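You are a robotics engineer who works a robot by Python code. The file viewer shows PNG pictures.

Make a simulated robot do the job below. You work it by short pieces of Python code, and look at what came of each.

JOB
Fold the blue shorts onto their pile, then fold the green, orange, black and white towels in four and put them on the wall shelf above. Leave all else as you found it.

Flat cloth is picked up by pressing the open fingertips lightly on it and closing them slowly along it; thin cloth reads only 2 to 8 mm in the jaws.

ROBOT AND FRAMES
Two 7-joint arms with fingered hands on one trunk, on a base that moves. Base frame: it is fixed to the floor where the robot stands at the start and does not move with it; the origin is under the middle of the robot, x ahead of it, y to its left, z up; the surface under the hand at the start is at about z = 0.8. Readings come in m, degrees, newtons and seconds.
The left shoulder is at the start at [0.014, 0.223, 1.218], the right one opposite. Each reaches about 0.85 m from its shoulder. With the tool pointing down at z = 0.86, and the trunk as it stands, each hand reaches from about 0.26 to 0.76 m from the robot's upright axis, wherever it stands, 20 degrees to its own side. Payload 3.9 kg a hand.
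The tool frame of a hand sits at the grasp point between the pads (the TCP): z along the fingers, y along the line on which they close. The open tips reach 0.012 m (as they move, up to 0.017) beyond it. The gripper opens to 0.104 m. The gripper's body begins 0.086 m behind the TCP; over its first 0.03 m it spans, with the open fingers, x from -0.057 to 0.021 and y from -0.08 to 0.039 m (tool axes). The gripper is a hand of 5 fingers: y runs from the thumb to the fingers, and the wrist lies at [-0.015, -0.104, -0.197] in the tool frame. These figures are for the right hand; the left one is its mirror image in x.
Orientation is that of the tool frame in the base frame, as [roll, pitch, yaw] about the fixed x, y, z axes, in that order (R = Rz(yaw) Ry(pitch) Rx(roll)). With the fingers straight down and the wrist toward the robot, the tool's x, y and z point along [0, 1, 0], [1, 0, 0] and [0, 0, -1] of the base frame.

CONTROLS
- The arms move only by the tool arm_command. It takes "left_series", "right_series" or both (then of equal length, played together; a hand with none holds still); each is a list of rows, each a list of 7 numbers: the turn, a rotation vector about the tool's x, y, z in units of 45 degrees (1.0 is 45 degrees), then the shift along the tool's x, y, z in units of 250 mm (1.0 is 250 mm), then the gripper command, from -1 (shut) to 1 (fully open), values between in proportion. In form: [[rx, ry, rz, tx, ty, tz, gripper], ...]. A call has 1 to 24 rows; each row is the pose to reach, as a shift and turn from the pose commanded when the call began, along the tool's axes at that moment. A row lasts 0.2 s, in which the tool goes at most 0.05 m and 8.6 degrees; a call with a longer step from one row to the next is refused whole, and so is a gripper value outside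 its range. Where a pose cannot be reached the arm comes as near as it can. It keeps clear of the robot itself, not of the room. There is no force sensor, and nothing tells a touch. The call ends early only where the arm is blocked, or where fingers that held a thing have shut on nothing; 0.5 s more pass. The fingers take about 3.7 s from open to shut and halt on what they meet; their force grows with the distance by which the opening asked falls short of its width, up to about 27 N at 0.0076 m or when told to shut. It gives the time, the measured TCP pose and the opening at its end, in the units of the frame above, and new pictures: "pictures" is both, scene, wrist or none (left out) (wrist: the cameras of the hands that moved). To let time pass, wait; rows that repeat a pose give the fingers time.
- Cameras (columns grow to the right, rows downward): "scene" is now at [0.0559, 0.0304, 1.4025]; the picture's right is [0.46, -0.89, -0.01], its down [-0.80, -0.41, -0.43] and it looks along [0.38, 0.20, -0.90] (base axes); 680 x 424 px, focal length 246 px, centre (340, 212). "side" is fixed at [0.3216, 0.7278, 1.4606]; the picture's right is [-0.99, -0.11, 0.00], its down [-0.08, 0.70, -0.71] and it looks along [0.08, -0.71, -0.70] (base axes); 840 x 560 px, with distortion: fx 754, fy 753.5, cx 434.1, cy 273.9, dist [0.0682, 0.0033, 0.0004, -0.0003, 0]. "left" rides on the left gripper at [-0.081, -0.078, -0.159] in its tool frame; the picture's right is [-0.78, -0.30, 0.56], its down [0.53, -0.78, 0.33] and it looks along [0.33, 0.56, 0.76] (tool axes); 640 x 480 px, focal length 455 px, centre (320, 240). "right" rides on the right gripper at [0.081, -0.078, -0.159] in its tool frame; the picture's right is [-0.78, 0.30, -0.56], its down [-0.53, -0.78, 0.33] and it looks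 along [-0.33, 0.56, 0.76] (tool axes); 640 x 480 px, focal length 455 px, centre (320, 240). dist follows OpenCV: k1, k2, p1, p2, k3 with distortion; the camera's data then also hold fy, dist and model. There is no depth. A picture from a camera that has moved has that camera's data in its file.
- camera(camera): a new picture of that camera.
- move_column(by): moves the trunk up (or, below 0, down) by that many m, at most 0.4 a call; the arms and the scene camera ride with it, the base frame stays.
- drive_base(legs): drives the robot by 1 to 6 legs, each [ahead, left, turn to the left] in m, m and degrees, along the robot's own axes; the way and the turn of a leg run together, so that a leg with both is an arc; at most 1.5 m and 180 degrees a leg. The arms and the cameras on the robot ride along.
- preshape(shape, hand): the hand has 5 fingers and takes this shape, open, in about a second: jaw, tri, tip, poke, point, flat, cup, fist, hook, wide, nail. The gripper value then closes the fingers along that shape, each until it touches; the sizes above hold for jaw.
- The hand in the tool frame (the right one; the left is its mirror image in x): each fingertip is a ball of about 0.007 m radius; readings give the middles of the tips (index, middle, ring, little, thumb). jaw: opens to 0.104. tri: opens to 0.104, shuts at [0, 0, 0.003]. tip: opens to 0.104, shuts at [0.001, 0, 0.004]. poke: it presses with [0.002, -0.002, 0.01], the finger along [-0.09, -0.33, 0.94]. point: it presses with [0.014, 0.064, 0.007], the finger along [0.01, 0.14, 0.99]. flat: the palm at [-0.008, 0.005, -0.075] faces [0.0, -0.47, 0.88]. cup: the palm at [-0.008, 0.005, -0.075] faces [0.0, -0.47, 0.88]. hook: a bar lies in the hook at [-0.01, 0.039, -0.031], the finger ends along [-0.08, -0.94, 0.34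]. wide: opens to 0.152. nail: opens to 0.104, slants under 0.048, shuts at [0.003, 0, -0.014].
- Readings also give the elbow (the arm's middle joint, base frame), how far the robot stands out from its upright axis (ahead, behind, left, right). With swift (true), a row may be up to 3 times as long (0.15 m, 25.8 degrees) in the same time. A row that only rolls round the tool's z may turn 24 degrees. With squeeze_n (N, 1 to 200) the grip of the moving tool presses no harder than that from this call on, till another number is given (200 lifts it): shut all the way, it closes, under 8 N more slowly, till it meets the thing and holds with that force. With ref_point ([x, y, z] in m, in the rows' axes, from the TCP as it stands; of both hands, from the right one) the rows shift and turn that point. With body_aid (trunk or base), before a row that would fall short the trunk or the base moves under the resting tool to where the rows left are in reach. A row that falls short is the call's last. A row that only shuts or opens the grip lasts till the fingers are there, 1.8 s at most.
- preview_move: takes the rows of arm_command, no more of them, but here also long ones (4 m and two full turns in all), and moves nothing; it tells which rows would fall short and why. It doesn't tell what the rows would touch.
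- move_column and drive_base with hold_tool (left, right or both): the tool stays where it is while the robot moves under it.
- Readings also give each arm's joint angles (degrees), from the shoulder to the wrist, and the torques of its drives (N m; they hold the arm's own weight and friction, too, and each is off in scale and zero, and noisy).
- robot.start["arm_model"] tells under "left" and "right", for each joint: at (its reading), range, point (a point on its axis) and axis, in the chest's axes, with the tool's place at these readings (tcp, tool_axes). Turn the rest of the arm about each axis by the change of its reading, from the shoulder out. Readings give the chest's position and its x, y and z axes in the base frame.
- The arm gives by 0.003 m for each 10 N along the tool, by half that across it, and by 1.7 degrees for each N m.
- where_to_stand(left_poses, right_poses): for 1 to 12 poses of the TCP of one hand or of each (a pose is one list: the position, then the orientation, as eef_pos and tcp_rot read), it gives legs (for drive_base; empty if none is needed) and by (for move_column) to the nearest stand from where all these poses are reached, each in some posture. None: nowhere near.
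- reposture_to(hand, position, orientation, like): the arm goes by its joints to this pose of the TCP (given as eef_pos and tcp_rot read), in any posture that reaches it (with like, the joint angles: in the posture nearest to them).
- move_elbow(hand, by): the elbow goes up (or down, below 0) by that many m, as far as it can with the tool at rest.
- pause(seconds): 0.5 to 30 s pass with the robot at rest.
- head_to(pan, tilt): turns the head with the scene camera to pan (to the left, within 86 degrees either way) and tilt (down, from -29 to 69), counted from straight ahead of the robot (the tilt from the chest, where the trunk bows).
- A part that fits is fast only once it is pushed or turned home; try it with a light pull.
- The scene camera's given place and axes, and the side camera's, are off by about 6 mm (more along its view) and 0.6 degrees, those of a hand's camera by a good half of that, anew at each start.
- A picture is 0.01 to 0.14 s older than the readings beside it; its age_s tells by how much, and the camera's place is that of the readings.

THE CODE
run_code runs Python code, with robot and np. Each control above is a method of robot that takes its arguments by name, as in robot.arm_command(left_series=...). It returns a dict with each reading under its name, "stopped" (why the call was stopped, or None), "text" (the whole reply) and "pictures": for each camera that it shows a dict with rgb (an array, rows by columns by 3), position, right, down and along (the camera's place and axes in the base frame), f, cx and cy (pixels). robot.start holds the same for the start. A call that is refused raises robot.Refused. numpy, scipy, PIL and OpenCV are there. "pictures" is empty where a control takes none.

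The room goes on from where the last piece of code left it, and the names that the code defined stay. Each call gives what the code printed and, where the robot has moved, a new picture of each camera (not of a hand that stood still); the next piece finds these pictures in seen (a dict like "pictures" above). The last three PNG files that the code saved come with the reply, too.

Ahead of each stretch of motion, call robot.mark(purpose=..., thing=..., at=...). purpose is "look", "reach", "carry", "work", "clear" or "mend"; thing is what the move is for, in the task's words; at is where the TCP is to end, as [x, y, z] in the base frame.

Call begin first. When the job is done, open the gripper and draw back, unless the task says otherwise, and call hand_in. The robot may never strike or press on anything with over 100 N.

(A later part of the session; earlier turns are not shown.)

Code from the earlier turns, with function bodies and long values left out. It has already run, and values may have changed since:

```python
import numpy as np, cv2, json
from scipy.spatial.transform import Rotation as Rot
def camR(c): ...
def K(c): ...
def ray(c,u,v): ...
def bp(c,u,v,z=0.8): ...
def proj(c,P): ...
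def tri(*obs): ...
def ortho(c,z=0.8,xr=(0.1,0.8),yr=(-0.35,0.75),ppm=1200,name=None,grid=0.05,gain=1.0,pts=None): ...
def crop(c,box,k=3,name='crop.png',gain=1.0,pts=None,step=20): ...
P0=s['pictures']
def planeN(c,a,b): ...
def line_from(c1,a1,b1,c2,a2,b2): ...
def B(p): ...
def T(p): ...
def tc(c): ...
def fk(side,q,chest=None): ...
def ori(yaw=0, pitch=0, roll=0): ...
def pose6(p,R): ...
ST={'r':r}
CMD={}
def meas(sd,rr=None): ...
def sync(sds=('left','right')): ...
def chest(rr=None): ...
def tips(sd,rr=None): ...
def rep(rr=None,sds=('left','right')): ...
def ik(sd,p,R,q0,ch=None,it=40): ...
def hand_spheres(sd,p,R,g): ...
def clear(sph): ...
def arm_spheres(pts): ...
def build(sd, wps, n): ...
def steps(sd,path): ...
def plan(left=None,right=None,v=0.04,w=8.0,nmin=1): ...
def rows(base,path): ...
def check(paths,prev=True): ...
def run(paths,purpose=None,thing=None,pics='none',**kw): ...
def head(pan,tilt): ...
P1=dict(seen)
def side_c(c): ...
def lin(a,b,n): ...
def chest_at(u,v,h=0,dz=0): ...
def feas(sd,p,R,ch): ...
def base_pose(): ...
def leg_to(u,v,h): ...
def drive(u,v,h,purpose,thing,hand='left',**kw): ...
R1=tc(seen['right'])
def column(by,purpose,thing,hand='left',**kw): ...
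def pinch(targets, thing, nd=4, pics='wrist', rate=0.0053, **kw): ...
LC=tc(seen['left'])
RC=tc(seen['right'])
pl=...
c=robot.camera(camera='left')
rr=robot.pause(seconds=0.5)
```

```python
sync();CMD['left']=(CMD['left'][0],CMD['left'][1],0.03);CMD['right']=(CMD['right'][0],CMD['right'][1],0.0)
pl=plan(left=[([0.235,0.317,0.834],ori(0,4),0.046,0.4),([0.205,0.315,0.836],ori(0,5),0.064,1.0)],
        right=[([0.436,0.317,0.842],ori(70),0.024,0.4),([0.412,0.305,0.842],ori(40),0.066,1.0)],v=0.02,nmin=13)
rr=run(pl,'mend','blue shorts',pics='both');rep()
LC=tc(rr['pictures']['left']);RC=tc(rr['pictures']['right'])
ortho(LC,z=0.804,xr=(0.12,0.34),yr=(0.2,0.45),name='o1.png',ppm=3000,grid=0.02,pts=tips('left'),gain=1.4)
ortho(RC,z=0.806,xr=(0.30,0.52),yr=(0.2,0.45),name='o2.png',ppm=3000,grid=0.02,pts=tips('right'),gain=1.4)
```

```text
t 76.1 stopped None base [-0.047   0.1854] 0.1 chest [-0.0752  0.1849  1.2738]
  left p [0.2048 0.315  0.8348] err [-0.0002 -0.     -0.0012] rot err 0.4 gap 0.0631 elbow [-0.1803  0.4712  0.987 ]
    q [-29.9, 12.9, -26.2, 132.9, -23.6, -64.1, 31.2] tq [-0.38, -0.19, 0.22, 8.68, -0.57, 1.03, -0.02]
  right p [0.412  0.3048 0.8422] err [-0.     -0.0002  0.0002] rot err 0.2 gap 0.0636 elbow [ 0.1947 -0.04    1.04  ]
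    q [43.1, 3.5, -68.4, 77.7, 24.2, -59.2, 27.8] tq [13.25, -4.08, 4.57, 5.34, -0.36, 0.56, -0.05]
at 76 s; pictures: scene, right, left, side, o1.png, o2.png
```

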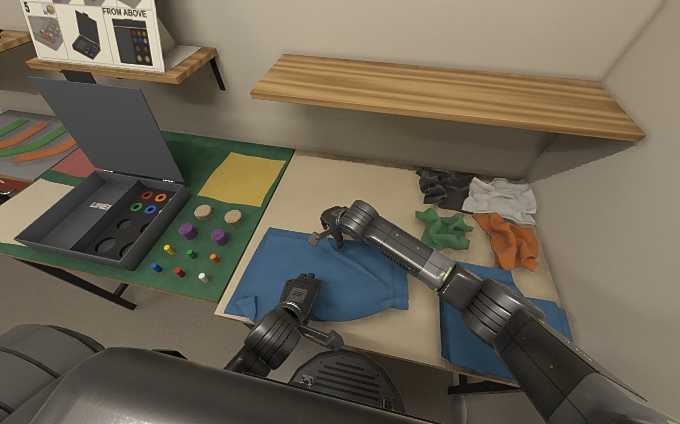

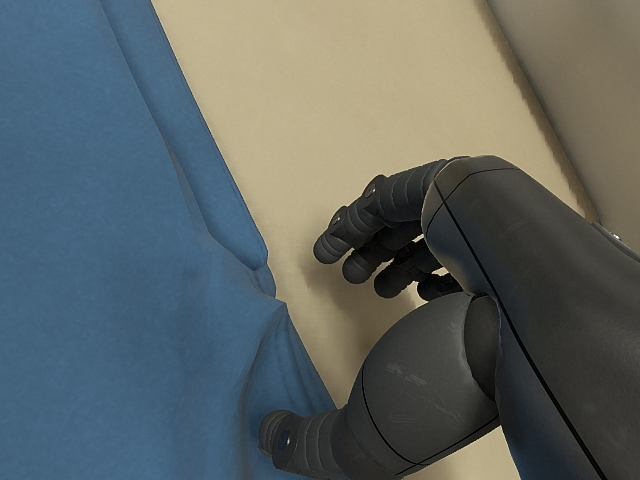

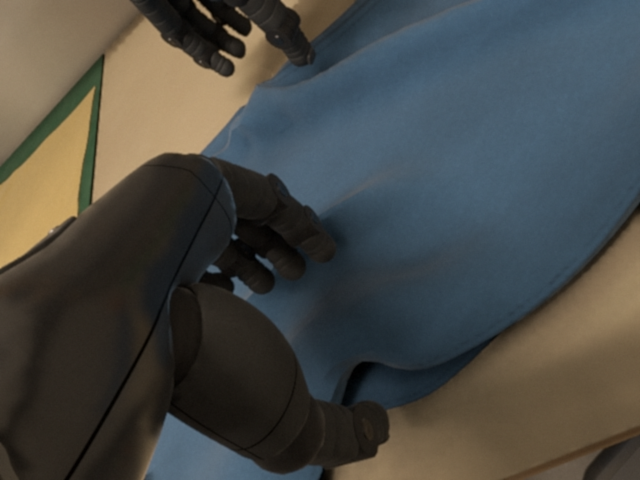

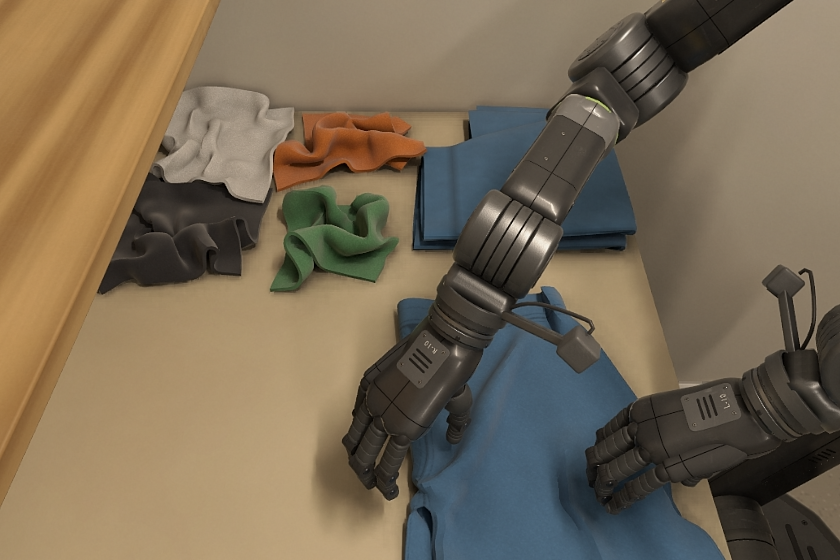

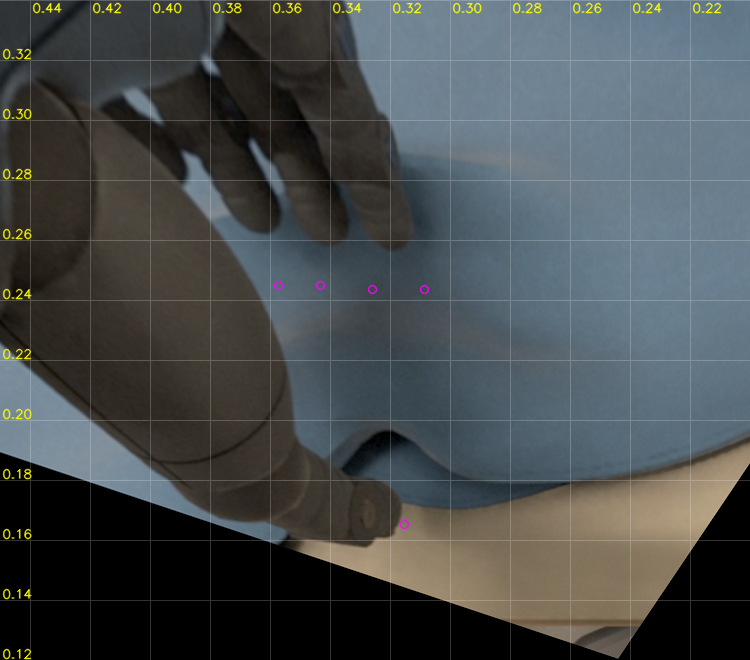

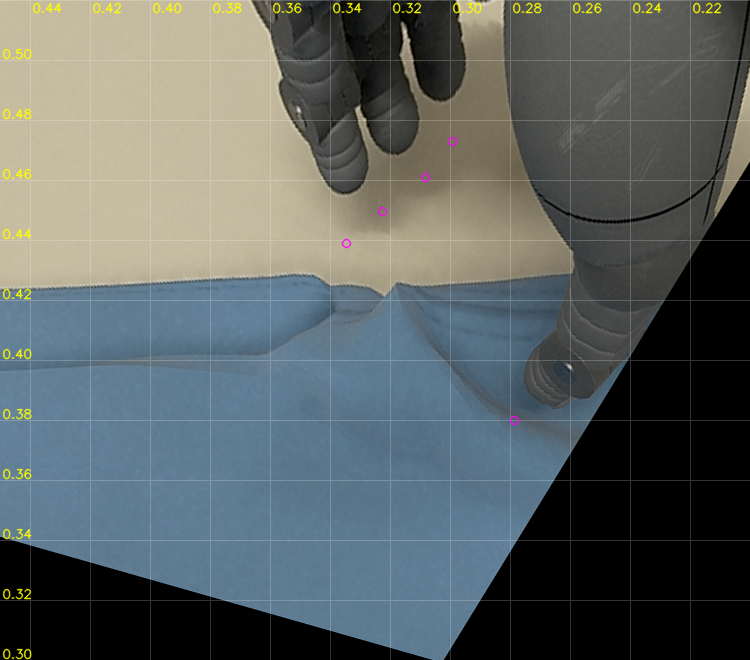

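```python
def pinch_paths(targets,nd=4,rate=0.0053):
    nc=int(np.ceil(max(CMD[sd][2] for sd in targets)/rate));paths={}
    for sd,t in targets.items():
        p,R,g=CMD[sd];Rd=t[2] if len(t)>2 else R;Re=t[3] if len(t)>3 else Rd
        a=(np.array(t[0],float),Rd,g);b=(np.array(t[1],float),Re,0.0)
        paths[sd]=build(sd,[(t[0],Rd,None)],nd)+lin(a,b,nc)+[b]*2
    return paths
tg={'left':([0.203,0.314,0.8105],[0.232,0.314,0.8105],ori(0,6),ori(0,10)),'right':([0.408,0.322,0.8125],[0.385,0.303,0.8125],ori(40,-2,10),ori(40,-1,10))}
pp=pinch_paths(tg,nd=5);check(pp)
```

```text
left 20 rows ikerr 0.0001 q [-28.  13. -25. 125. -27. -54.  35.] elbow [-0.173  0.47   0.983] {'table': (0.045, 'f')}
right 20 rows ikerr 0.0003 q [ 39.   6. -66.  77.  33. -53.  25.] elbow [ 0.176 -0.054  1.024] {'table': (0.041, 'f')}
hand-hand (np.float64(0.05076204157081657), 'knuckle', 'cam')
preview: every row is in reach
left fingertips at the last pose, as now bent (base frame): [[0.232, 0.337, 0.812], [0.231, 0.354, 0.812], [0.229, 0.371, 0.816], [0.226, 0.385, 0.828], [0.155, 0.334, 0.799]]
right fingertips at the last pose, as now bent (base frame): [[0.369, 0.38, 0.809], [0.381, 0.368, 0.806], [0.394, 0.356, 0.807], [0.409, 0.347, 0.816], [0.318, 0.316, 0.81]]
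at 76 s; pictures: scene, side
```

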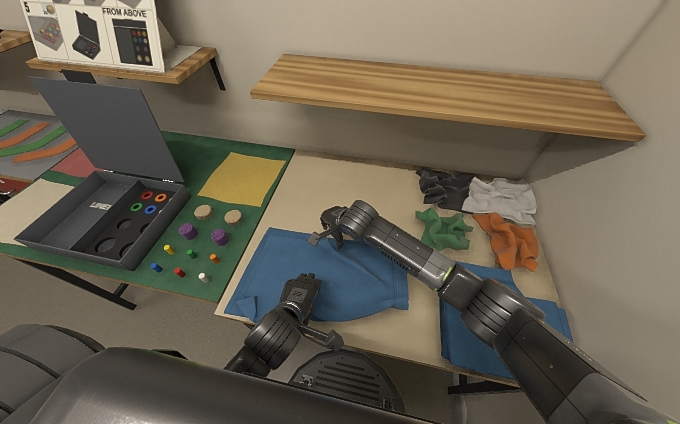

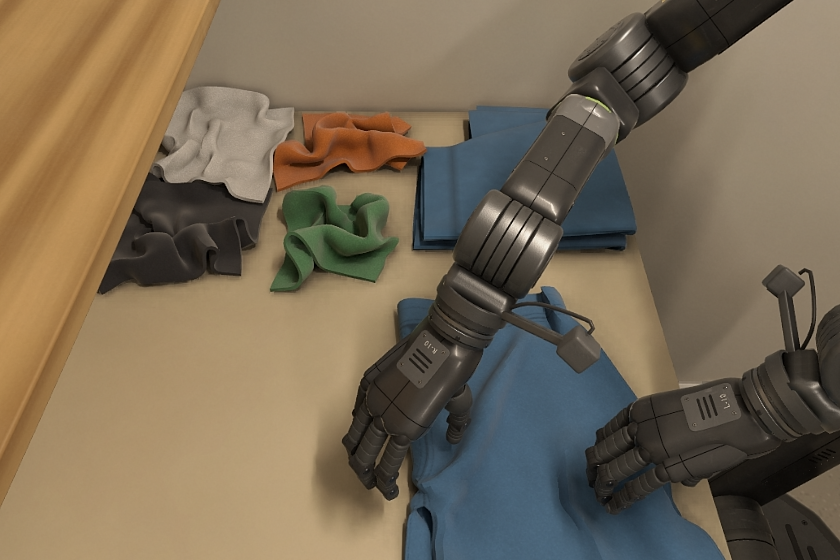

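```python
rr=run(pp,'reach','blue shorts',pics='both');rep()
print(rr['left_fingertips'],rr['right_fingertips'])
crop(rr['pictures']['left'],(220,200,480,460),4,'c2.png',gain=1.6)
```

```text
t 80.7 stopped None base [-0.047   0.1854] 0.1 chest [-0.0766  0.1847  1.2738]
  left p [0.2311 0.314  0.8134] err [-0.0009 -0.      0.0029] rot err 0.2 gap 0.0099 elbow [-0.1734  0.4694  0.983 ]
    q [-28.6, 12.4, -25.1, 125.9, -26.5, -54.0, 34.5] tq [-1.95, 0.36, 0.53, 4.75, -0.59, 0.26, 0.01]
  right p [0.3837 0.3036 0.8151] err [-0.0013  0.0006  0.0026] rot err 0.4 gap 0.0094 elbow [ 0.1758 -0.0549  1.023 ]
    q [38.4, 6.0, -65.7, 77.3, 32.3, -53.2, 24.7] tq [10.73, -1.83, 3.37, 4.08, -0.21, -0.19, -0.15]
[[-0.0059, 0.0134, 0.0043], [0.0124, 0.0129, 0.0037], [0.0281, 0.0083, 0.0004], [0.0432, 0.0095, -0.0123], [-0.0013, -0.0009, -0.0011]] [[0.0044, 0.0147, 0.0036], [-0.0106, 0.0128, 0.0031], [-0.0281, 0.0087, 0.0013], [-0.0436, 0.0098, -0.0117], [0.0006, -0.0025, -0.0013]]
at 81 s; pictures: scene, right, left, side, c2.png
```

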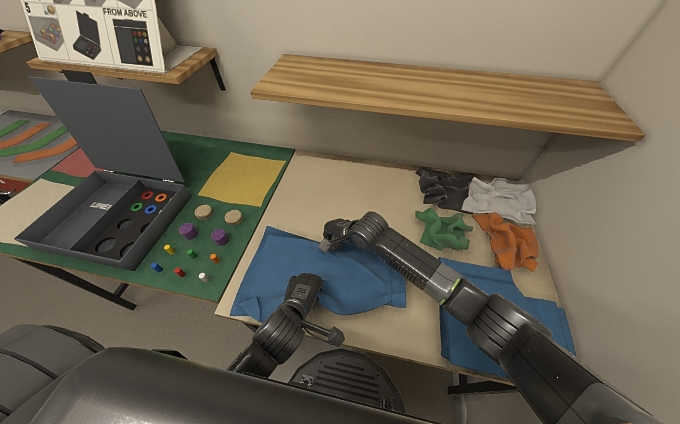

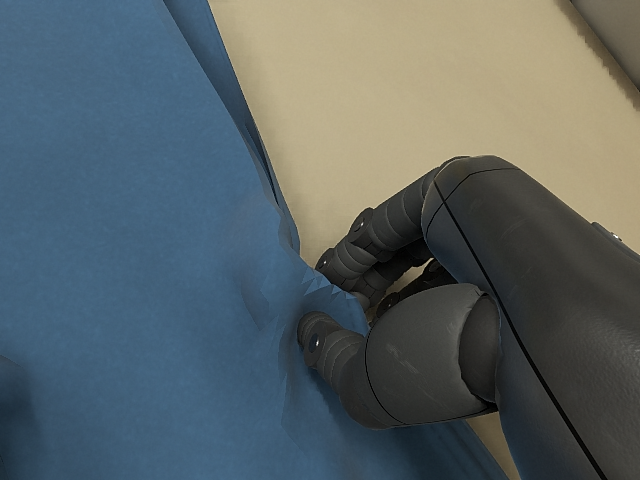

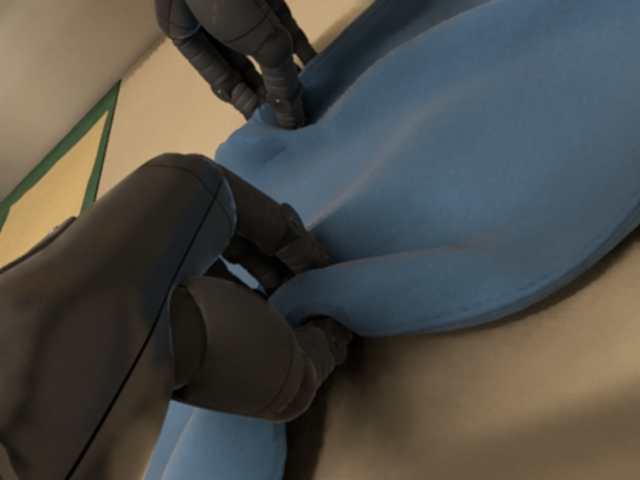

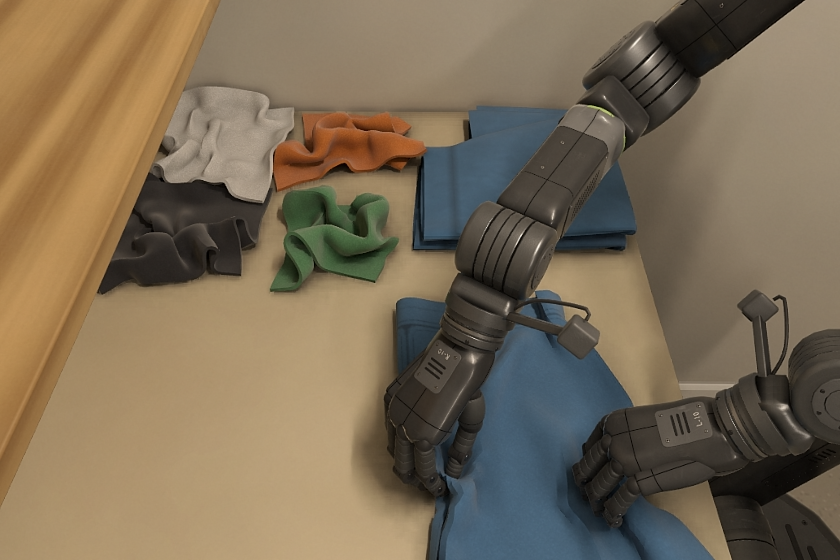

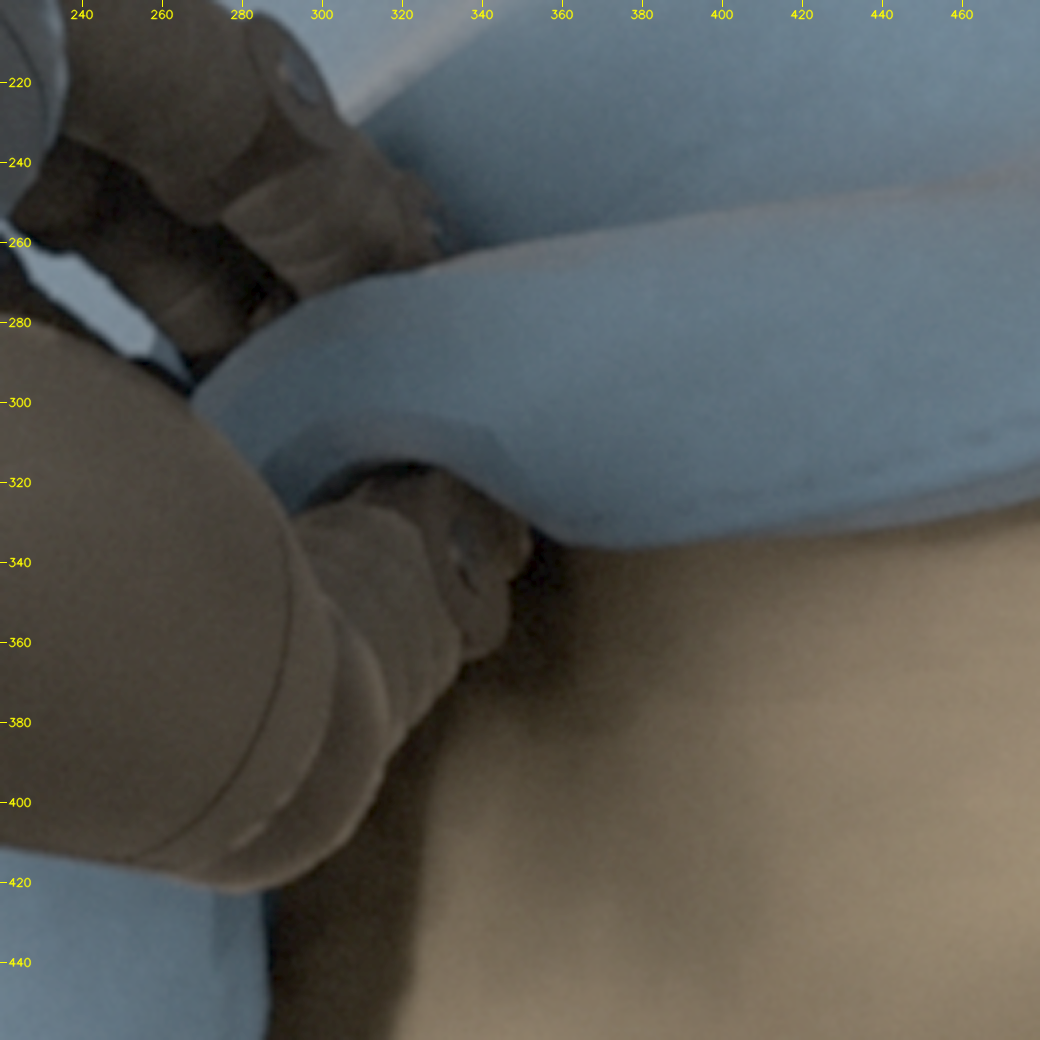

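```python
def pair(c,ang,d):
    e=np.array([np.cos(np.radians(ang)),np.sin(np.radians(ang)),0]);c=np.array(c,float)
    return c-e*d/2,c+e*d/2   # left, right
def tilt(R,pitch): return Rot.from_euler('y',-pitch,degrees=True).as_matrix()@R
WL=[];WR=[]
for c,ang,d,Rl,Rr,t in [([0.335,0.30,0.865],-10,0.155,ori(-6,10),ori(34,2,10),0.3),([0.385,0.265,0.945],-30,0.158,ori(-26,14),ori(15,10,8),1.0)]:
    l,r_=pair(c,ang,d);WL.append((l,Rl,0.0));WR.append((r_,Rr,0.0))
pl=plan(left=WL,right=WR,v=0.02);check(pl)
```

```text
left 11 rows ikerr 0.0003 q [ -1.  28. -23. 135.  17. -69.  14.] elbow [-0.025  0.555  0.982] {'table': (0.054, 'f')}
right 11 rows ikerr 0.0003 q [ 40.  13. -55.  98.  13. -70.  48.] elbow [ 0.178 -0.098  1.034] {'table': (0.05, 'f')}
hand-hand (np.float64(0.033624867919000045), 'knuckle', 'cam')
preview: every row is in reach
left fingertips at the last pose, as now bent (base frame): [[0.29, 0.328, 0.943], [0.295, 0.346, 0.943], [0.296, 0.362, 0.946], [0.299, 0.377, 0.957], [0.277, 0.338, 0.944]]
right fingertips at the last pose, as now bent (base frame): [[0.437, 0.287, 0.944], [0.44, 0.272, 0.943], [0.443, 0.255, 0.942], [0.448, 0.239, 0.952], [0.423, 0.277, 0.946]]
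at 81 s; pictures: scene, side
```

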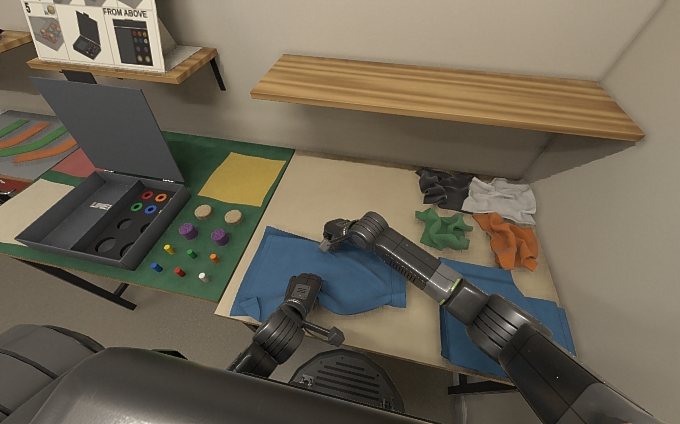

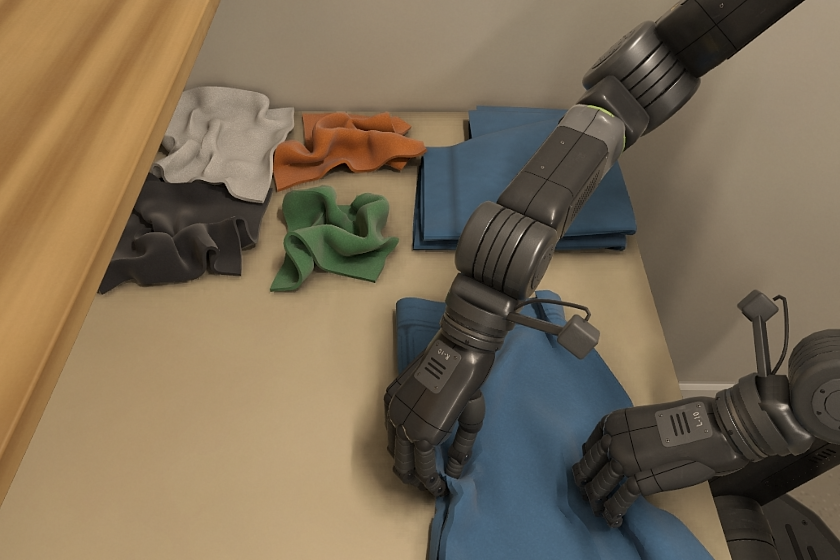

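```python
rr=run(pl,'work','blue shorts',pics='both');rep()
```

```text
t 84.1 stopped None base [-0.047   0.1854] 0.1 chest [-0.0741  0.1849  1.2734]
  left p [0.3169 0.3043 0.9431] err [ 0.0003 -0.0002 -0.0019] rot err 0.2 gap 0.0071 elbow [-0.0224  0.5554  0.982 ]
    q [-1.1, 28.4, -23.4, 135.1, 16.2, -69.3, 14.5] tq [8.02, 3.26, 3.18, 8.08, -0.39, 1.48, 0.06]
  right p [0.4539 0.2257 0.9442] err [ 0.0005  0.0002 -0.0008] rot err 0.4 gap 0.0059 elbow [ 0.1795 -0.0996  1.033 ]
    q [39.6, 13.5, -55.2, 98.7, 13.5, -70.3, 47.7] tq [13.13, -2.03, 5.25, 5.44, -0.68, 0.75, -0.03]
at 84 s; pictures: scene, right, left, side
```

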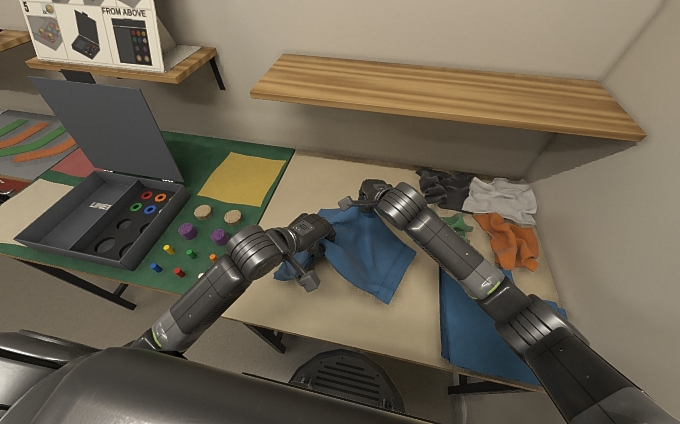

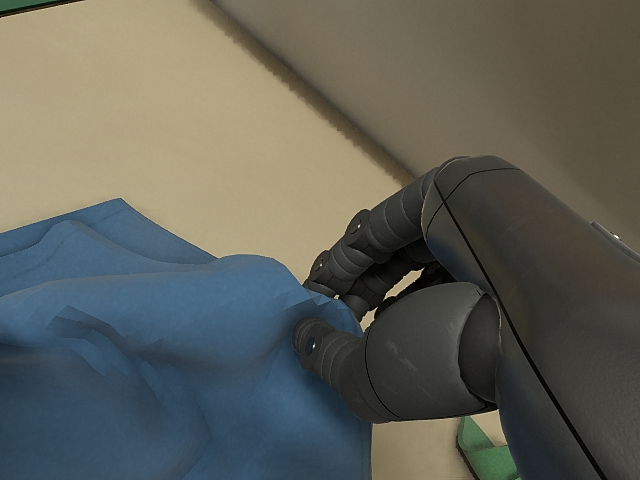

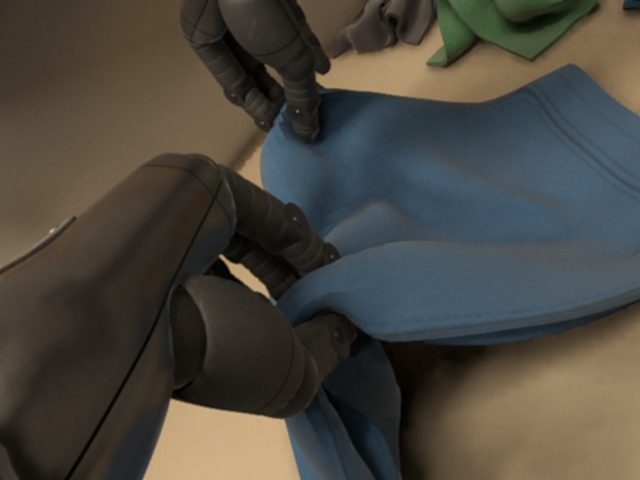

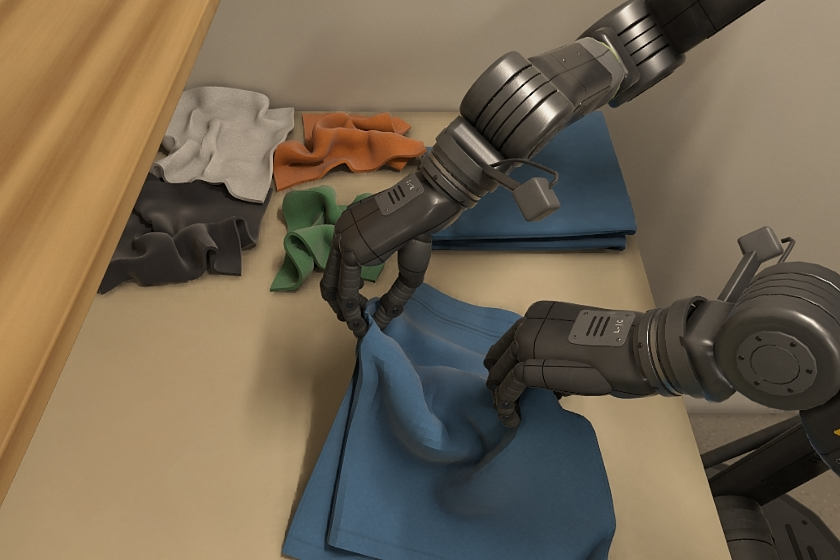

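```python
WL=[];WR=[]
for c,ang,d,Rl,Rr in [([0.41,0.21,1.03],-55,0.175,tilt(ori(-45,20),8),tilt(ori(-5,5,4),20)),([0.405,0.12,1.115],-90,0.188,tilt(ori(-65,25),20),tilt(ori(-28,0,0),42))]:
    l,r_=pair(c,ang,d);WL.append((l,Rl,0.0));WR.append((r_,Rr,0.0))
pl=plan(left=WL,right=WR,v=0.025);check(pl)
for st in ((-0.22,0.08,0),(-0.2,0.1,-12)):
    ch_=chest_at(*st,dz=0.055);print(st)
    for c,Rl,Rr in (([0.39,-0.18,1.115],tilt(ori(-65,25),20),tilt(ori(-28),42)),([0.165,-0.18,0.865],tilt(ori(-65,15),15),tilt(ori(-28),25))):
        l,r_=pair(c,-90,0.19)
        print('  L',feas('left',l,Rl,ch_));print('  R',feas('right',r_,Rr,ch_))
```

```text
left 14 rows ikerr 0.0003 q [ 35.  32. -31. 122.  60. -55. -23.] elbow [0.139 0.574 1.051] {}
right 14 rows ikerr 0.0002 q [  29.   27.  -46.  138.  -29. -100.   72.] elbow [ 0.122 -0.172  1.019] {}
hand-hand (np.float64(0.03356038381408952), 'knuckle', 'cam')
preview: every row is in reach
left fingertips at the last pose, as now bent (base frame): [[0.378, 0.242, 1.114], [0.392, 0.254, 1.12], [0.401, 0.268, 1.124], [0.407, 0.278, 1.14], [0.374, 0.259, 1.112]]
right fingertips at the last pose, as now bent (base frame): [[0.413, 0.074, 1.121], [0.408, 0.059, 1.116], [0.397, 0.046, 1.11], [0.386, 0.03, 1.115], [0.398, 0.075, 1.113]]
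(-0.22, 0.08, 0)
  L [(32, [90.0, 9.0, -98.0, 71.0, 70.0, -10.0, 4.0], [0.13, 0.34, 1.26]), (32, [75.0, 9.0, -75.0, 71.0, 67.0, -25.0, -15.0], [0.12, 0.33, 1.19])]
  R [(36, [38.0, 53.0, -34.0, 108.0, 1.0, -61.0, 80.0], [-0.06, -0.4, 1.12]), (36, [33.0, 47.0, -25.0, 108.0, 0.0, -61.0, 72.0], [-0.06, -0.38, 1.09])]
  L [(36, [46.0, 13.0, -89.0, 96.0, 4.0, -37.0, 35.0], [0.03, 0.36, 1.05]), (36, [40.0, 13.0, -82.0, 96.0, 6.0, -38.0, 25.0], [0.01, 0.35, 1.03])]
  R [(23, [-2.0, 67.0, -44.0, 121.0, -25.0, -61.0, 114.0], [-0.19, -0.44, 1.13]), (23, [-10.0, 63.0, -33.0, 121.0, -25.0, -59.0, 108.0], [-0.22, -0.43, 1.11])]
(-0.2, 0.1, -12)
  L [(47, [76.0, 24.0, -78.0, 88.0, 43.0, -28.0, 16.0], [0.18, 0.37, 1.2]), (45, [67.0, 22.0, -65.0, 87.0, 45.0, -34.0, 4.0], [0.17, 0.35, 1.16])]
  R [(44, [46.0, 40.0, -40.0, 100.0, 3.0, -56.0, 72.0], [-0.08, -0.36, 1.1]), (44, [41.0, 34.0, -31.0, 100.0, 2.0, -56.0, 64.0], [-0.08, -0.34, 1.07])]
  L [(40, [39.0, 20.0, -83.0, 104.0, -5.0, -46.0, 40.0], [0.08, 0.36, 1.03]), (40, [34.0, 19.0, -77.0, 104.0, -4.0, -46.0, 33.0], [0.06, 0.36, 1.01])]
  R [(28, [8.0, 59.0, -48.0, 116.0, -20.0, -53.0, 100.0], [-0.25, -0.4, 1.1]), (28, [1.0, 55.0, -37.0, 116.0, -19.0, -50.0, 92.0], [-0.27, -0.38, 1.07])]
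at 84 s; pictures: scene, side
```

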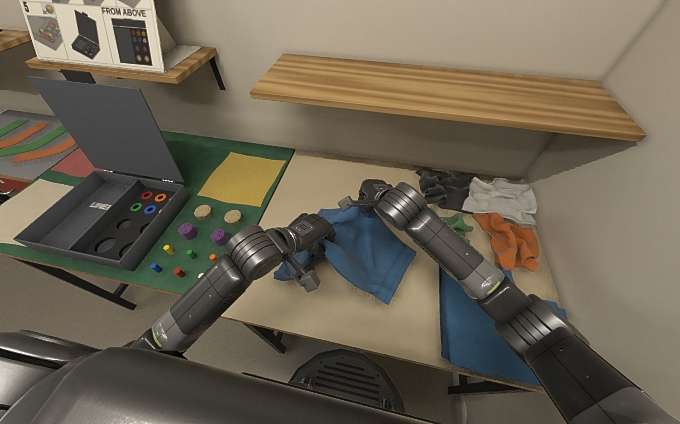

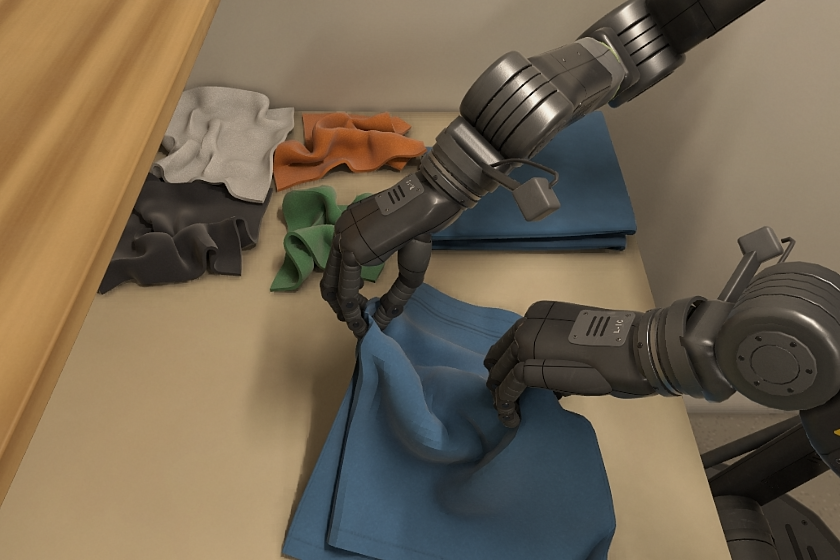

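```python
rr=run(pl,'work','blue shorts',pics='both');rep()
```

```text
t 88.5 stopped None base [-0.047   0.1854] 0.1 chest [-0.0737  0.1841  1.2738]
  left p [0.4052 0.2128 1.1127] err [ 0.0002 -0.0012 -0.0023] rot err 0.4 gap 0.0013 elbow [0.1389 0.5737 1.052 ]
    q [34.7, 32.3, -31.3, 122.0, 60.0, -54.5, -22.4] tq [16.38, 3.52, 5.8, 4.65, -0.1, 1.7, 0.02]
  right p [0.4046 0.0261 1.1145] err [-0.0004  0.0001 -0.0005] rot err 0.3 gap 0.0057 elbow [ 0.1236 -0.1736  1.021 ]
    q [29.3, 26.9, -46.2, 137.8, -28.4, -100.9, 72.1] tq [10.25, 1.05, 4.16, 4.44, -1.41, 0.83, 0.02]
at 89 s; pictures: scene, right, left, side
```

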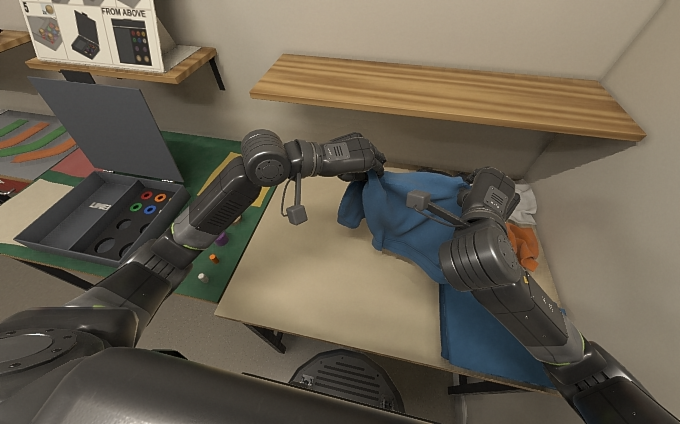

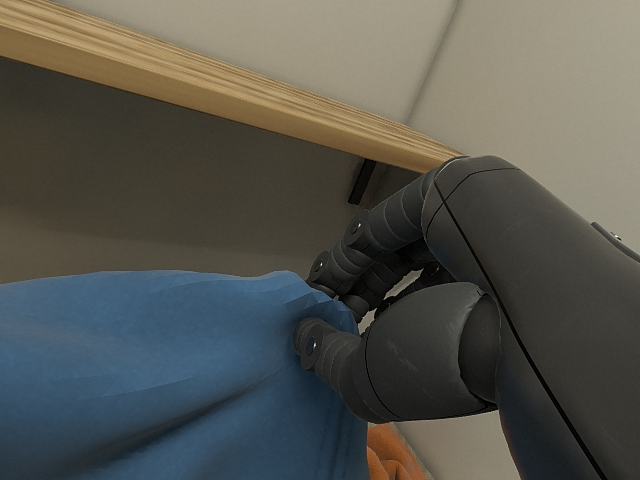

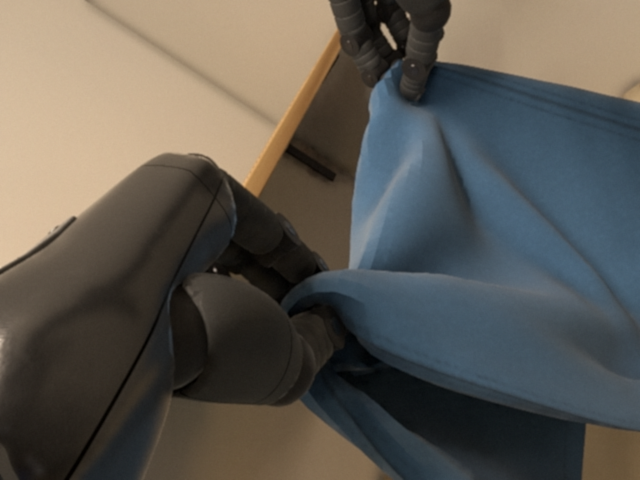

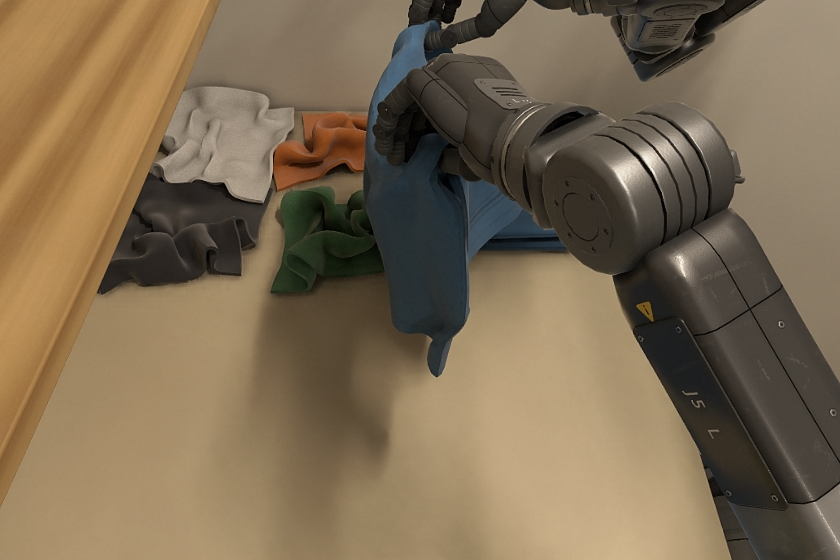

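```python
print(rr['left_fingertips'],rr['right_fingertips'])
crop(seen['left'],(240,220,640,480),3.5,'c1.png',gain=1.8)
crop(seen['scene'],(310,140,520,310),6,'c2.png',gain=1.6,step=10)
crop(seen['side'],(340,0,560,400),3,'c3.png',gain=1.8)
```

```text
[[-0.0011, 0.0158, 0.0049], [0.0113, 0.006, 0.0026], [0.0271, 0.0023, -0.0002], [0.0418, 0.0048, -0.0119], [-0.0019, 0.0041, -0.0018]] [[0.0059, 0.0126, 0.0036], [-0.011, 0.0107, 0.0041], [-0.0277, 0.0062, 0.0002], [-0.0431, 0.0077, -0.0123], [0.001, -0.0027, 0.0012]]
at 89 s; pictures: c1.png, c2.png, c3.png
```

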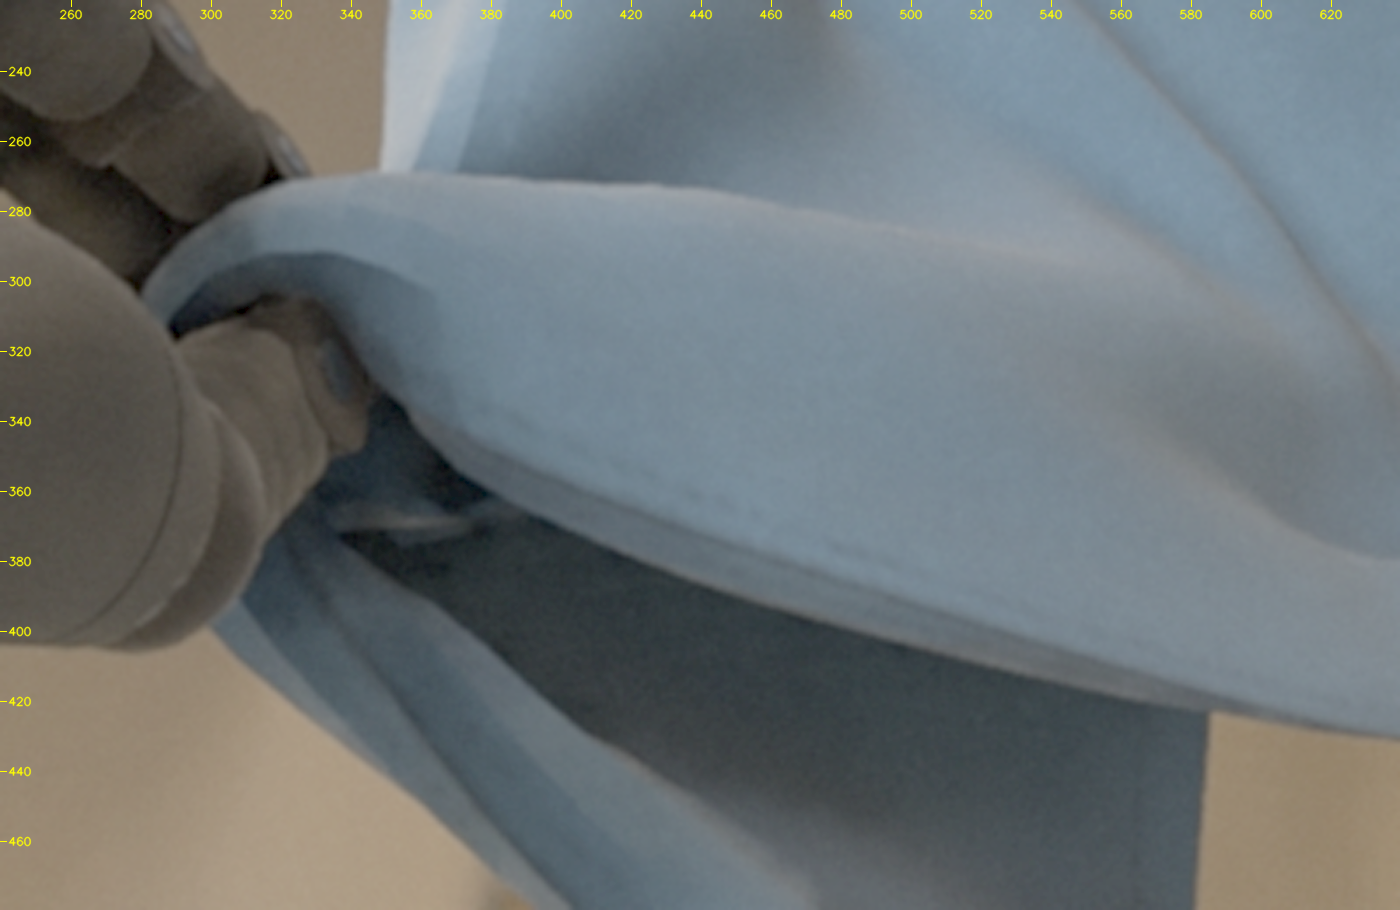

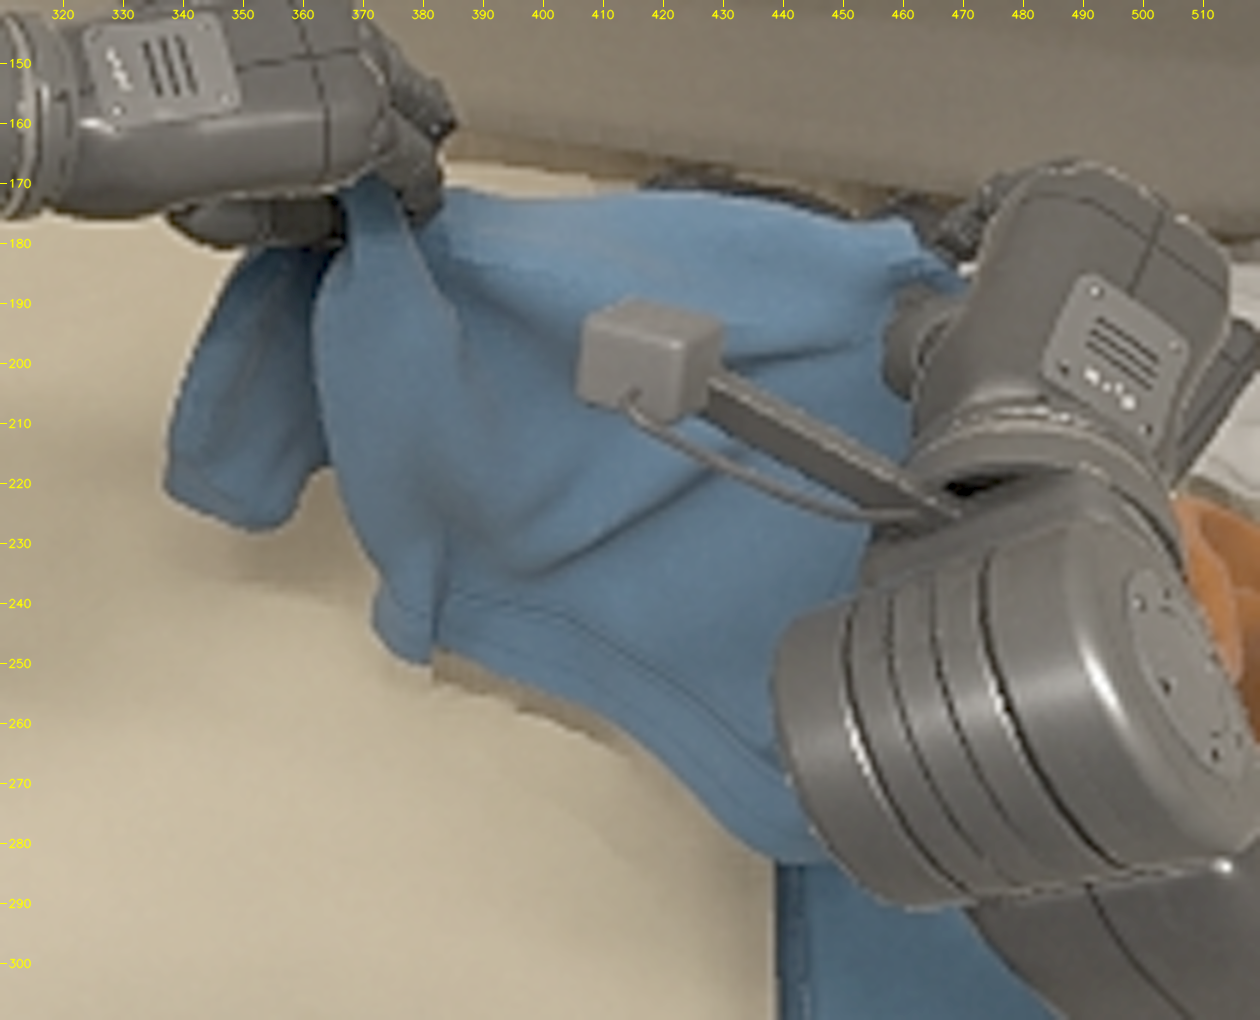

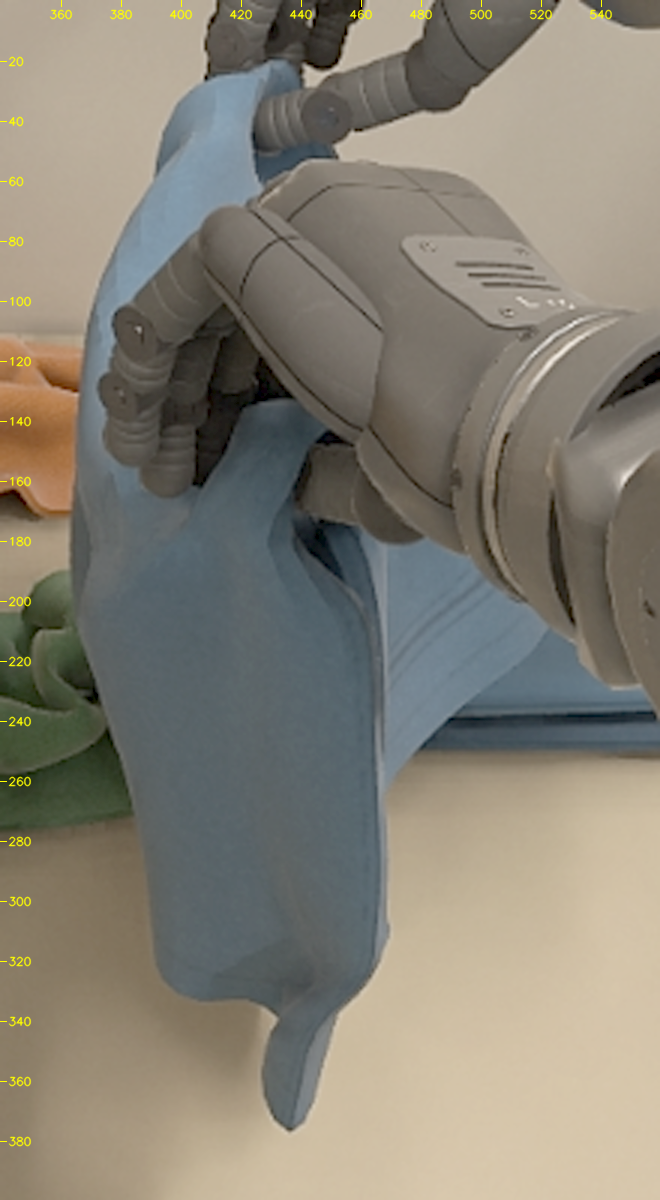

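```python
SD=side_c(seen['side']);SC=tc(seen['scene']);LC=tc(seen['left'])
print('leg hem',tri((SC,337,221),(SD,392,324)),tri((SC,354,228),(SD,462,325)))
print('waist centre',tri((SC,440,283),(SD,530,212)))
SD0=side_c(P0['side']);RR0=tc(P0['right'])
print('pile far-left corner',tri((tc(P1['scene']),360,246),(side_c(P1['side']),424,232)),tri((R1,291,361),(SD0,424,232)),tri((R1,287,349),(SD0,413,248)))
print('pile near-left', tri((tc(P1['scene']),360,361),(SD0,635,231)))
def sim(paths_fn,stand,dz=0.055):
    ch_=chest_at(*stand,dz=dz);p0,h0=base_pose();Rz=Rot.from_euler('z',stand[2]-h0,degrees=True).as_matrix()
    save=dict(CMD)
    for sd in CMD:
        p,R,g=CMD[sd];CMD[sd]=(np.r_[stand[:2],0]+Rz@(p-np.r_[p0,0]),Rz@R,g)
    try: paths=paths_fn()
    finally: CMD.update(save)
    for sd,path in paths.items():
        q=ST['r'][sd+'_joint angles'];worst={};emax=0;log=[]
        for i,(p,R,g) in enumerate(path):
            q,e=ik(sd,p,R,q,ch_);emax=max(emax,e);_,_,pts=fk(sd,q,ch_)
            if i%max(1,len(path)//4)==0 or i==len(path)-1: log.append((q.round(0).tolist(),pts[3].round(2).tolist()))
            for k,x in clear(hand_spheres(sd,p,R,g)+arm_spheres(pts)).items():
                if k not in worst or x[0]<worst[k][0]:worst[k]=x
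        print(sd,len(path),'ikerr %.4f'%emax,{k:(round(float(x[0]),3),x[1]) for k,x in worst.items() if x[0]<0.08})
        for l in log:print('    ',l)
def drape():
    WL=[];WR=[]
    for c,Rl,Rr in [([0.41,-0.18,1.115],tilt(ori(-82,22),20),tilt(ori(-30),40)),([0.30,-0.18,1.0],tilt(ori(-82,18),20),tilt(ori(-30),35)),([0.175,-0.18,0.87],tilt(ori(-82,15),20),tilt(ori(-30),30))]:
        l,r_=pair(c,-90,0.188);WL.append((l,Rl,0.0));WR.append((r_,Rr,0.0))
    return plan(left=WL,right=WR,v=0.03)
sim(drape,(-0.17,0.09,0));sim(drape,(-0.17,0.12,-15))
```

```text
leg hem (array([0.4125, 0.2739, 0.9637]), [0.0281, 0.0281]) (array([0.3744, 0.2406, 0.954 ]), [0.0022, 0.0022])
waist centre (array([0.2903, 0.0194, 0.9031]), [0.0077, 0.0077])
pile far-left corner (array([ 0.4068, -0.0143,  0.8355]), [0.0002, 0.0002]) (array([ 0.4054, -0.0157,  0.8324]), [0.0021, 0.0021]) (array([ 0.4216, -0.0214,  0.8023]), [0.0004, 0.0004])
pile near-left (array([ 0.1419, -0.0257,  0.8251]), [0.0006, 0.0006])
left 30 ikerr 0.0003 {'pile': (0.057, 'th')}
     ([38.0, 30.0, -33.0, 120.0, 59.0, -55.0, -23.0], [0.04, 0.46, 1.05])
     ([57.0, 6.0, -44.0, 83.0, 62.0, -53.0, -37.0], [0.13, 0.33, 1.1])
     ([61.0, -1.0, -48.0, 72.0, 66.0, -54.0, -45.0], [0.14, 0.29, 1.12])
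     ([40.0, 6.0, -58.0, 94.0, 44.0, -50.0, -30.0], [0.06, 0.33, 1.03])
     ([26.0, 8.0, -63.0, 99.0, 28.0, -45.0, -26.0], [-0.01, 0.34, 0.98])
     ([24.0, 8.0, -64.0, 99.0, 26.0, -45.0, -26.0], [-0.01, 0.34, 0.98])
right 30 ikerr 0.0003 {'wall': (-0.065, 'elbow'), 'pile': (0.056, 'f')}
     ([29.0, 30.0, -43.0, 137.0, -25.0, -98.0, 73.0], [0.0, -0.28, 1.02])
     ([29.0, 47.0, -26.0, 120.0, -2.0, -72.0, 76.0], [-0.03, -0.37, 1.08])
     ([24.0, 54.0, -22.0, 117.0, 3.0, -65.0, 77.0], [-0.05, -0.39, 1.1])
     ([-12.0, 59.0, -16.0, 127.0, -17.0, -59.0, 97.0], [-0.17, -0.41, 1.1])
     ([-31.0, 55.0, -14.0, 125.0, -36.0, -54.0, 109.0], [-0.23, -0.4, 1.1])
     ([-32.0, 55.0, -15.0, 124.0, -38.0, -53.0, 110.0], [-0.24, -0.4, 1.1])
left 30 ikerr 0.0003 {'pile': (0.057, 'th')}
     ([37.0, 31.0, -32.0, 120.0, 60.0, -55.0, -23.0], [0.12, 0.44, 1.05])
     ([55.0, 15.0, -39.0, 87.0, 62.0, -55.0, -35.0], [0.18, 0.33, 1.1])
     ([53.0, 13.0, -44.0, 89.0, 54.0, -55.0, -30.0], [0.17, 0.32, 1.09])
     ([33.0, 14.0, -51.0, 103.0, 32.0, -52.0, -19.0], [0.1, 0.34, 1.01])
     ([20.0, 12.0, -56.0, 104.0, 16.0, -47.0, -15.0], [0.03, 0.35, 0.97])
     ([19.0, 12.0, -56.0, 104.0, 15.0, -47.0, -15.0], [0.03, 0.35, 0.97])
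right 30 ikerr 0.0003 {'wall': (-0.065, 'elbow'), 'pile': (0.056, 'f')}
     ([31.0, 28.0, -44.0, 136.0, -25.0, -98.0, 73.0], [-0.09, -0.28, 1.02])
     ([42.0, 33.0, -36.0, 107.0, -4.0, -68.0, 71.0], [-0.06, -0.31, 1.07])
     ([40.0, 38.0, -36.0, 103.0, 5.0, -57.0, 67.0], [-0.08, -0.33, 1.08])
     ([13.0, 48.0, -32.0, 115.0, -8.0, -51.0, 80.0], [-0.21, -0.35, 1.06])
     ([-6.0, 50.0, -28.0, 116.0, -23.0, -43.0, 90.0], [-0.28, -0.34, 1.06])
     ([-8.0, 50.0, -27.0, 115.0, -24.0, -43.0, 91.0], [-0.29, -0.33, 1.06])
at 89 s; pictures: none, as the robot has not moved
```

```python
rr=drive(-0.17,0.11,-8,'carry','blue shorts')
robot.mark(purpose='carry',thing='blue shorts',at=[float(x) for x in B(CMD['right'][0])])
rr=robot.move_elbow(hand='right',by=-0.06);ST['r']=rr;rep();print(rr['text'][:200])
```

```text
t 90.7 stopped None base [-0.1665  0.1061] -7.8 chest [-0.193   0.1132  1.2738]
  left p [0.2849 0.0751 1.1126] err [0. 0. 0.] rot err 0.0 gap 0.0011 elbow [0.0723 0.4698 1.052 ]
    q [34.6, 32.4, -31.3, 122.1, 60.0, -54.5, -22.4] tq [17.44, 2.59, 5.78, 4.11, 0.0, 1.73, 0.1]
  right p [ 0.2592 -0.1105  1.1147] err [0. 0. 0.] rot err 0.0 gap 0.0028 elbow [-0.0477 -0.2693  1.021 ]
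    q [29.3, 26.9, -46.1, 137.7, -28.3, -100.8, 72.2] tq [10.3, 1.04, 4.37, 3.98, -1.37, 0.77, 0.0]
t 91.8 stopped None base [-0.1663  0.1062] -7.8 chest [-0.1934  0.1143  1.2738]
  left p [0.2847 0.0761 1.1129] err [-0.0002  0.001   0.0003] rot err 0.2 gap 0.0011 elbow [0.0723 0.4698 1.052 ]
    q [34.6, 32.4, -31.3, 122.0, 60.0, -54.6, -22.4] tq [16.45, 3.33, 5.71, 4.39, -0.03, 1.75, 0.03]
  right p [ 0.2591 -0.1097  1.1143] err [-0.0001  0.0008 -0.0004] rot err 0.1 gap 0.0027 elbow [-0.0962 -0.1589  0.962 ]
    q [13.8, 7.4, -29.1, 137.6, -37.2, -86.5, 50.2] tq [7.87, -0.21, 1.76, 4.98, -1.06, 1.27, 0.01]
time: 91.8
left_eef_pos: [0.2739, 0.1088, 1.1129]
left_tcp_rot: [146.5, -17.8, 25.1]
left_finger_gap: 0.0011
left_shape: jaw
left_fingertips: [[-0.0018, 0.0146, 0.0047], [0.0106, 0.0063, 0.0036], [0.0
at 92 s; pictures: scene, right, left, side
```

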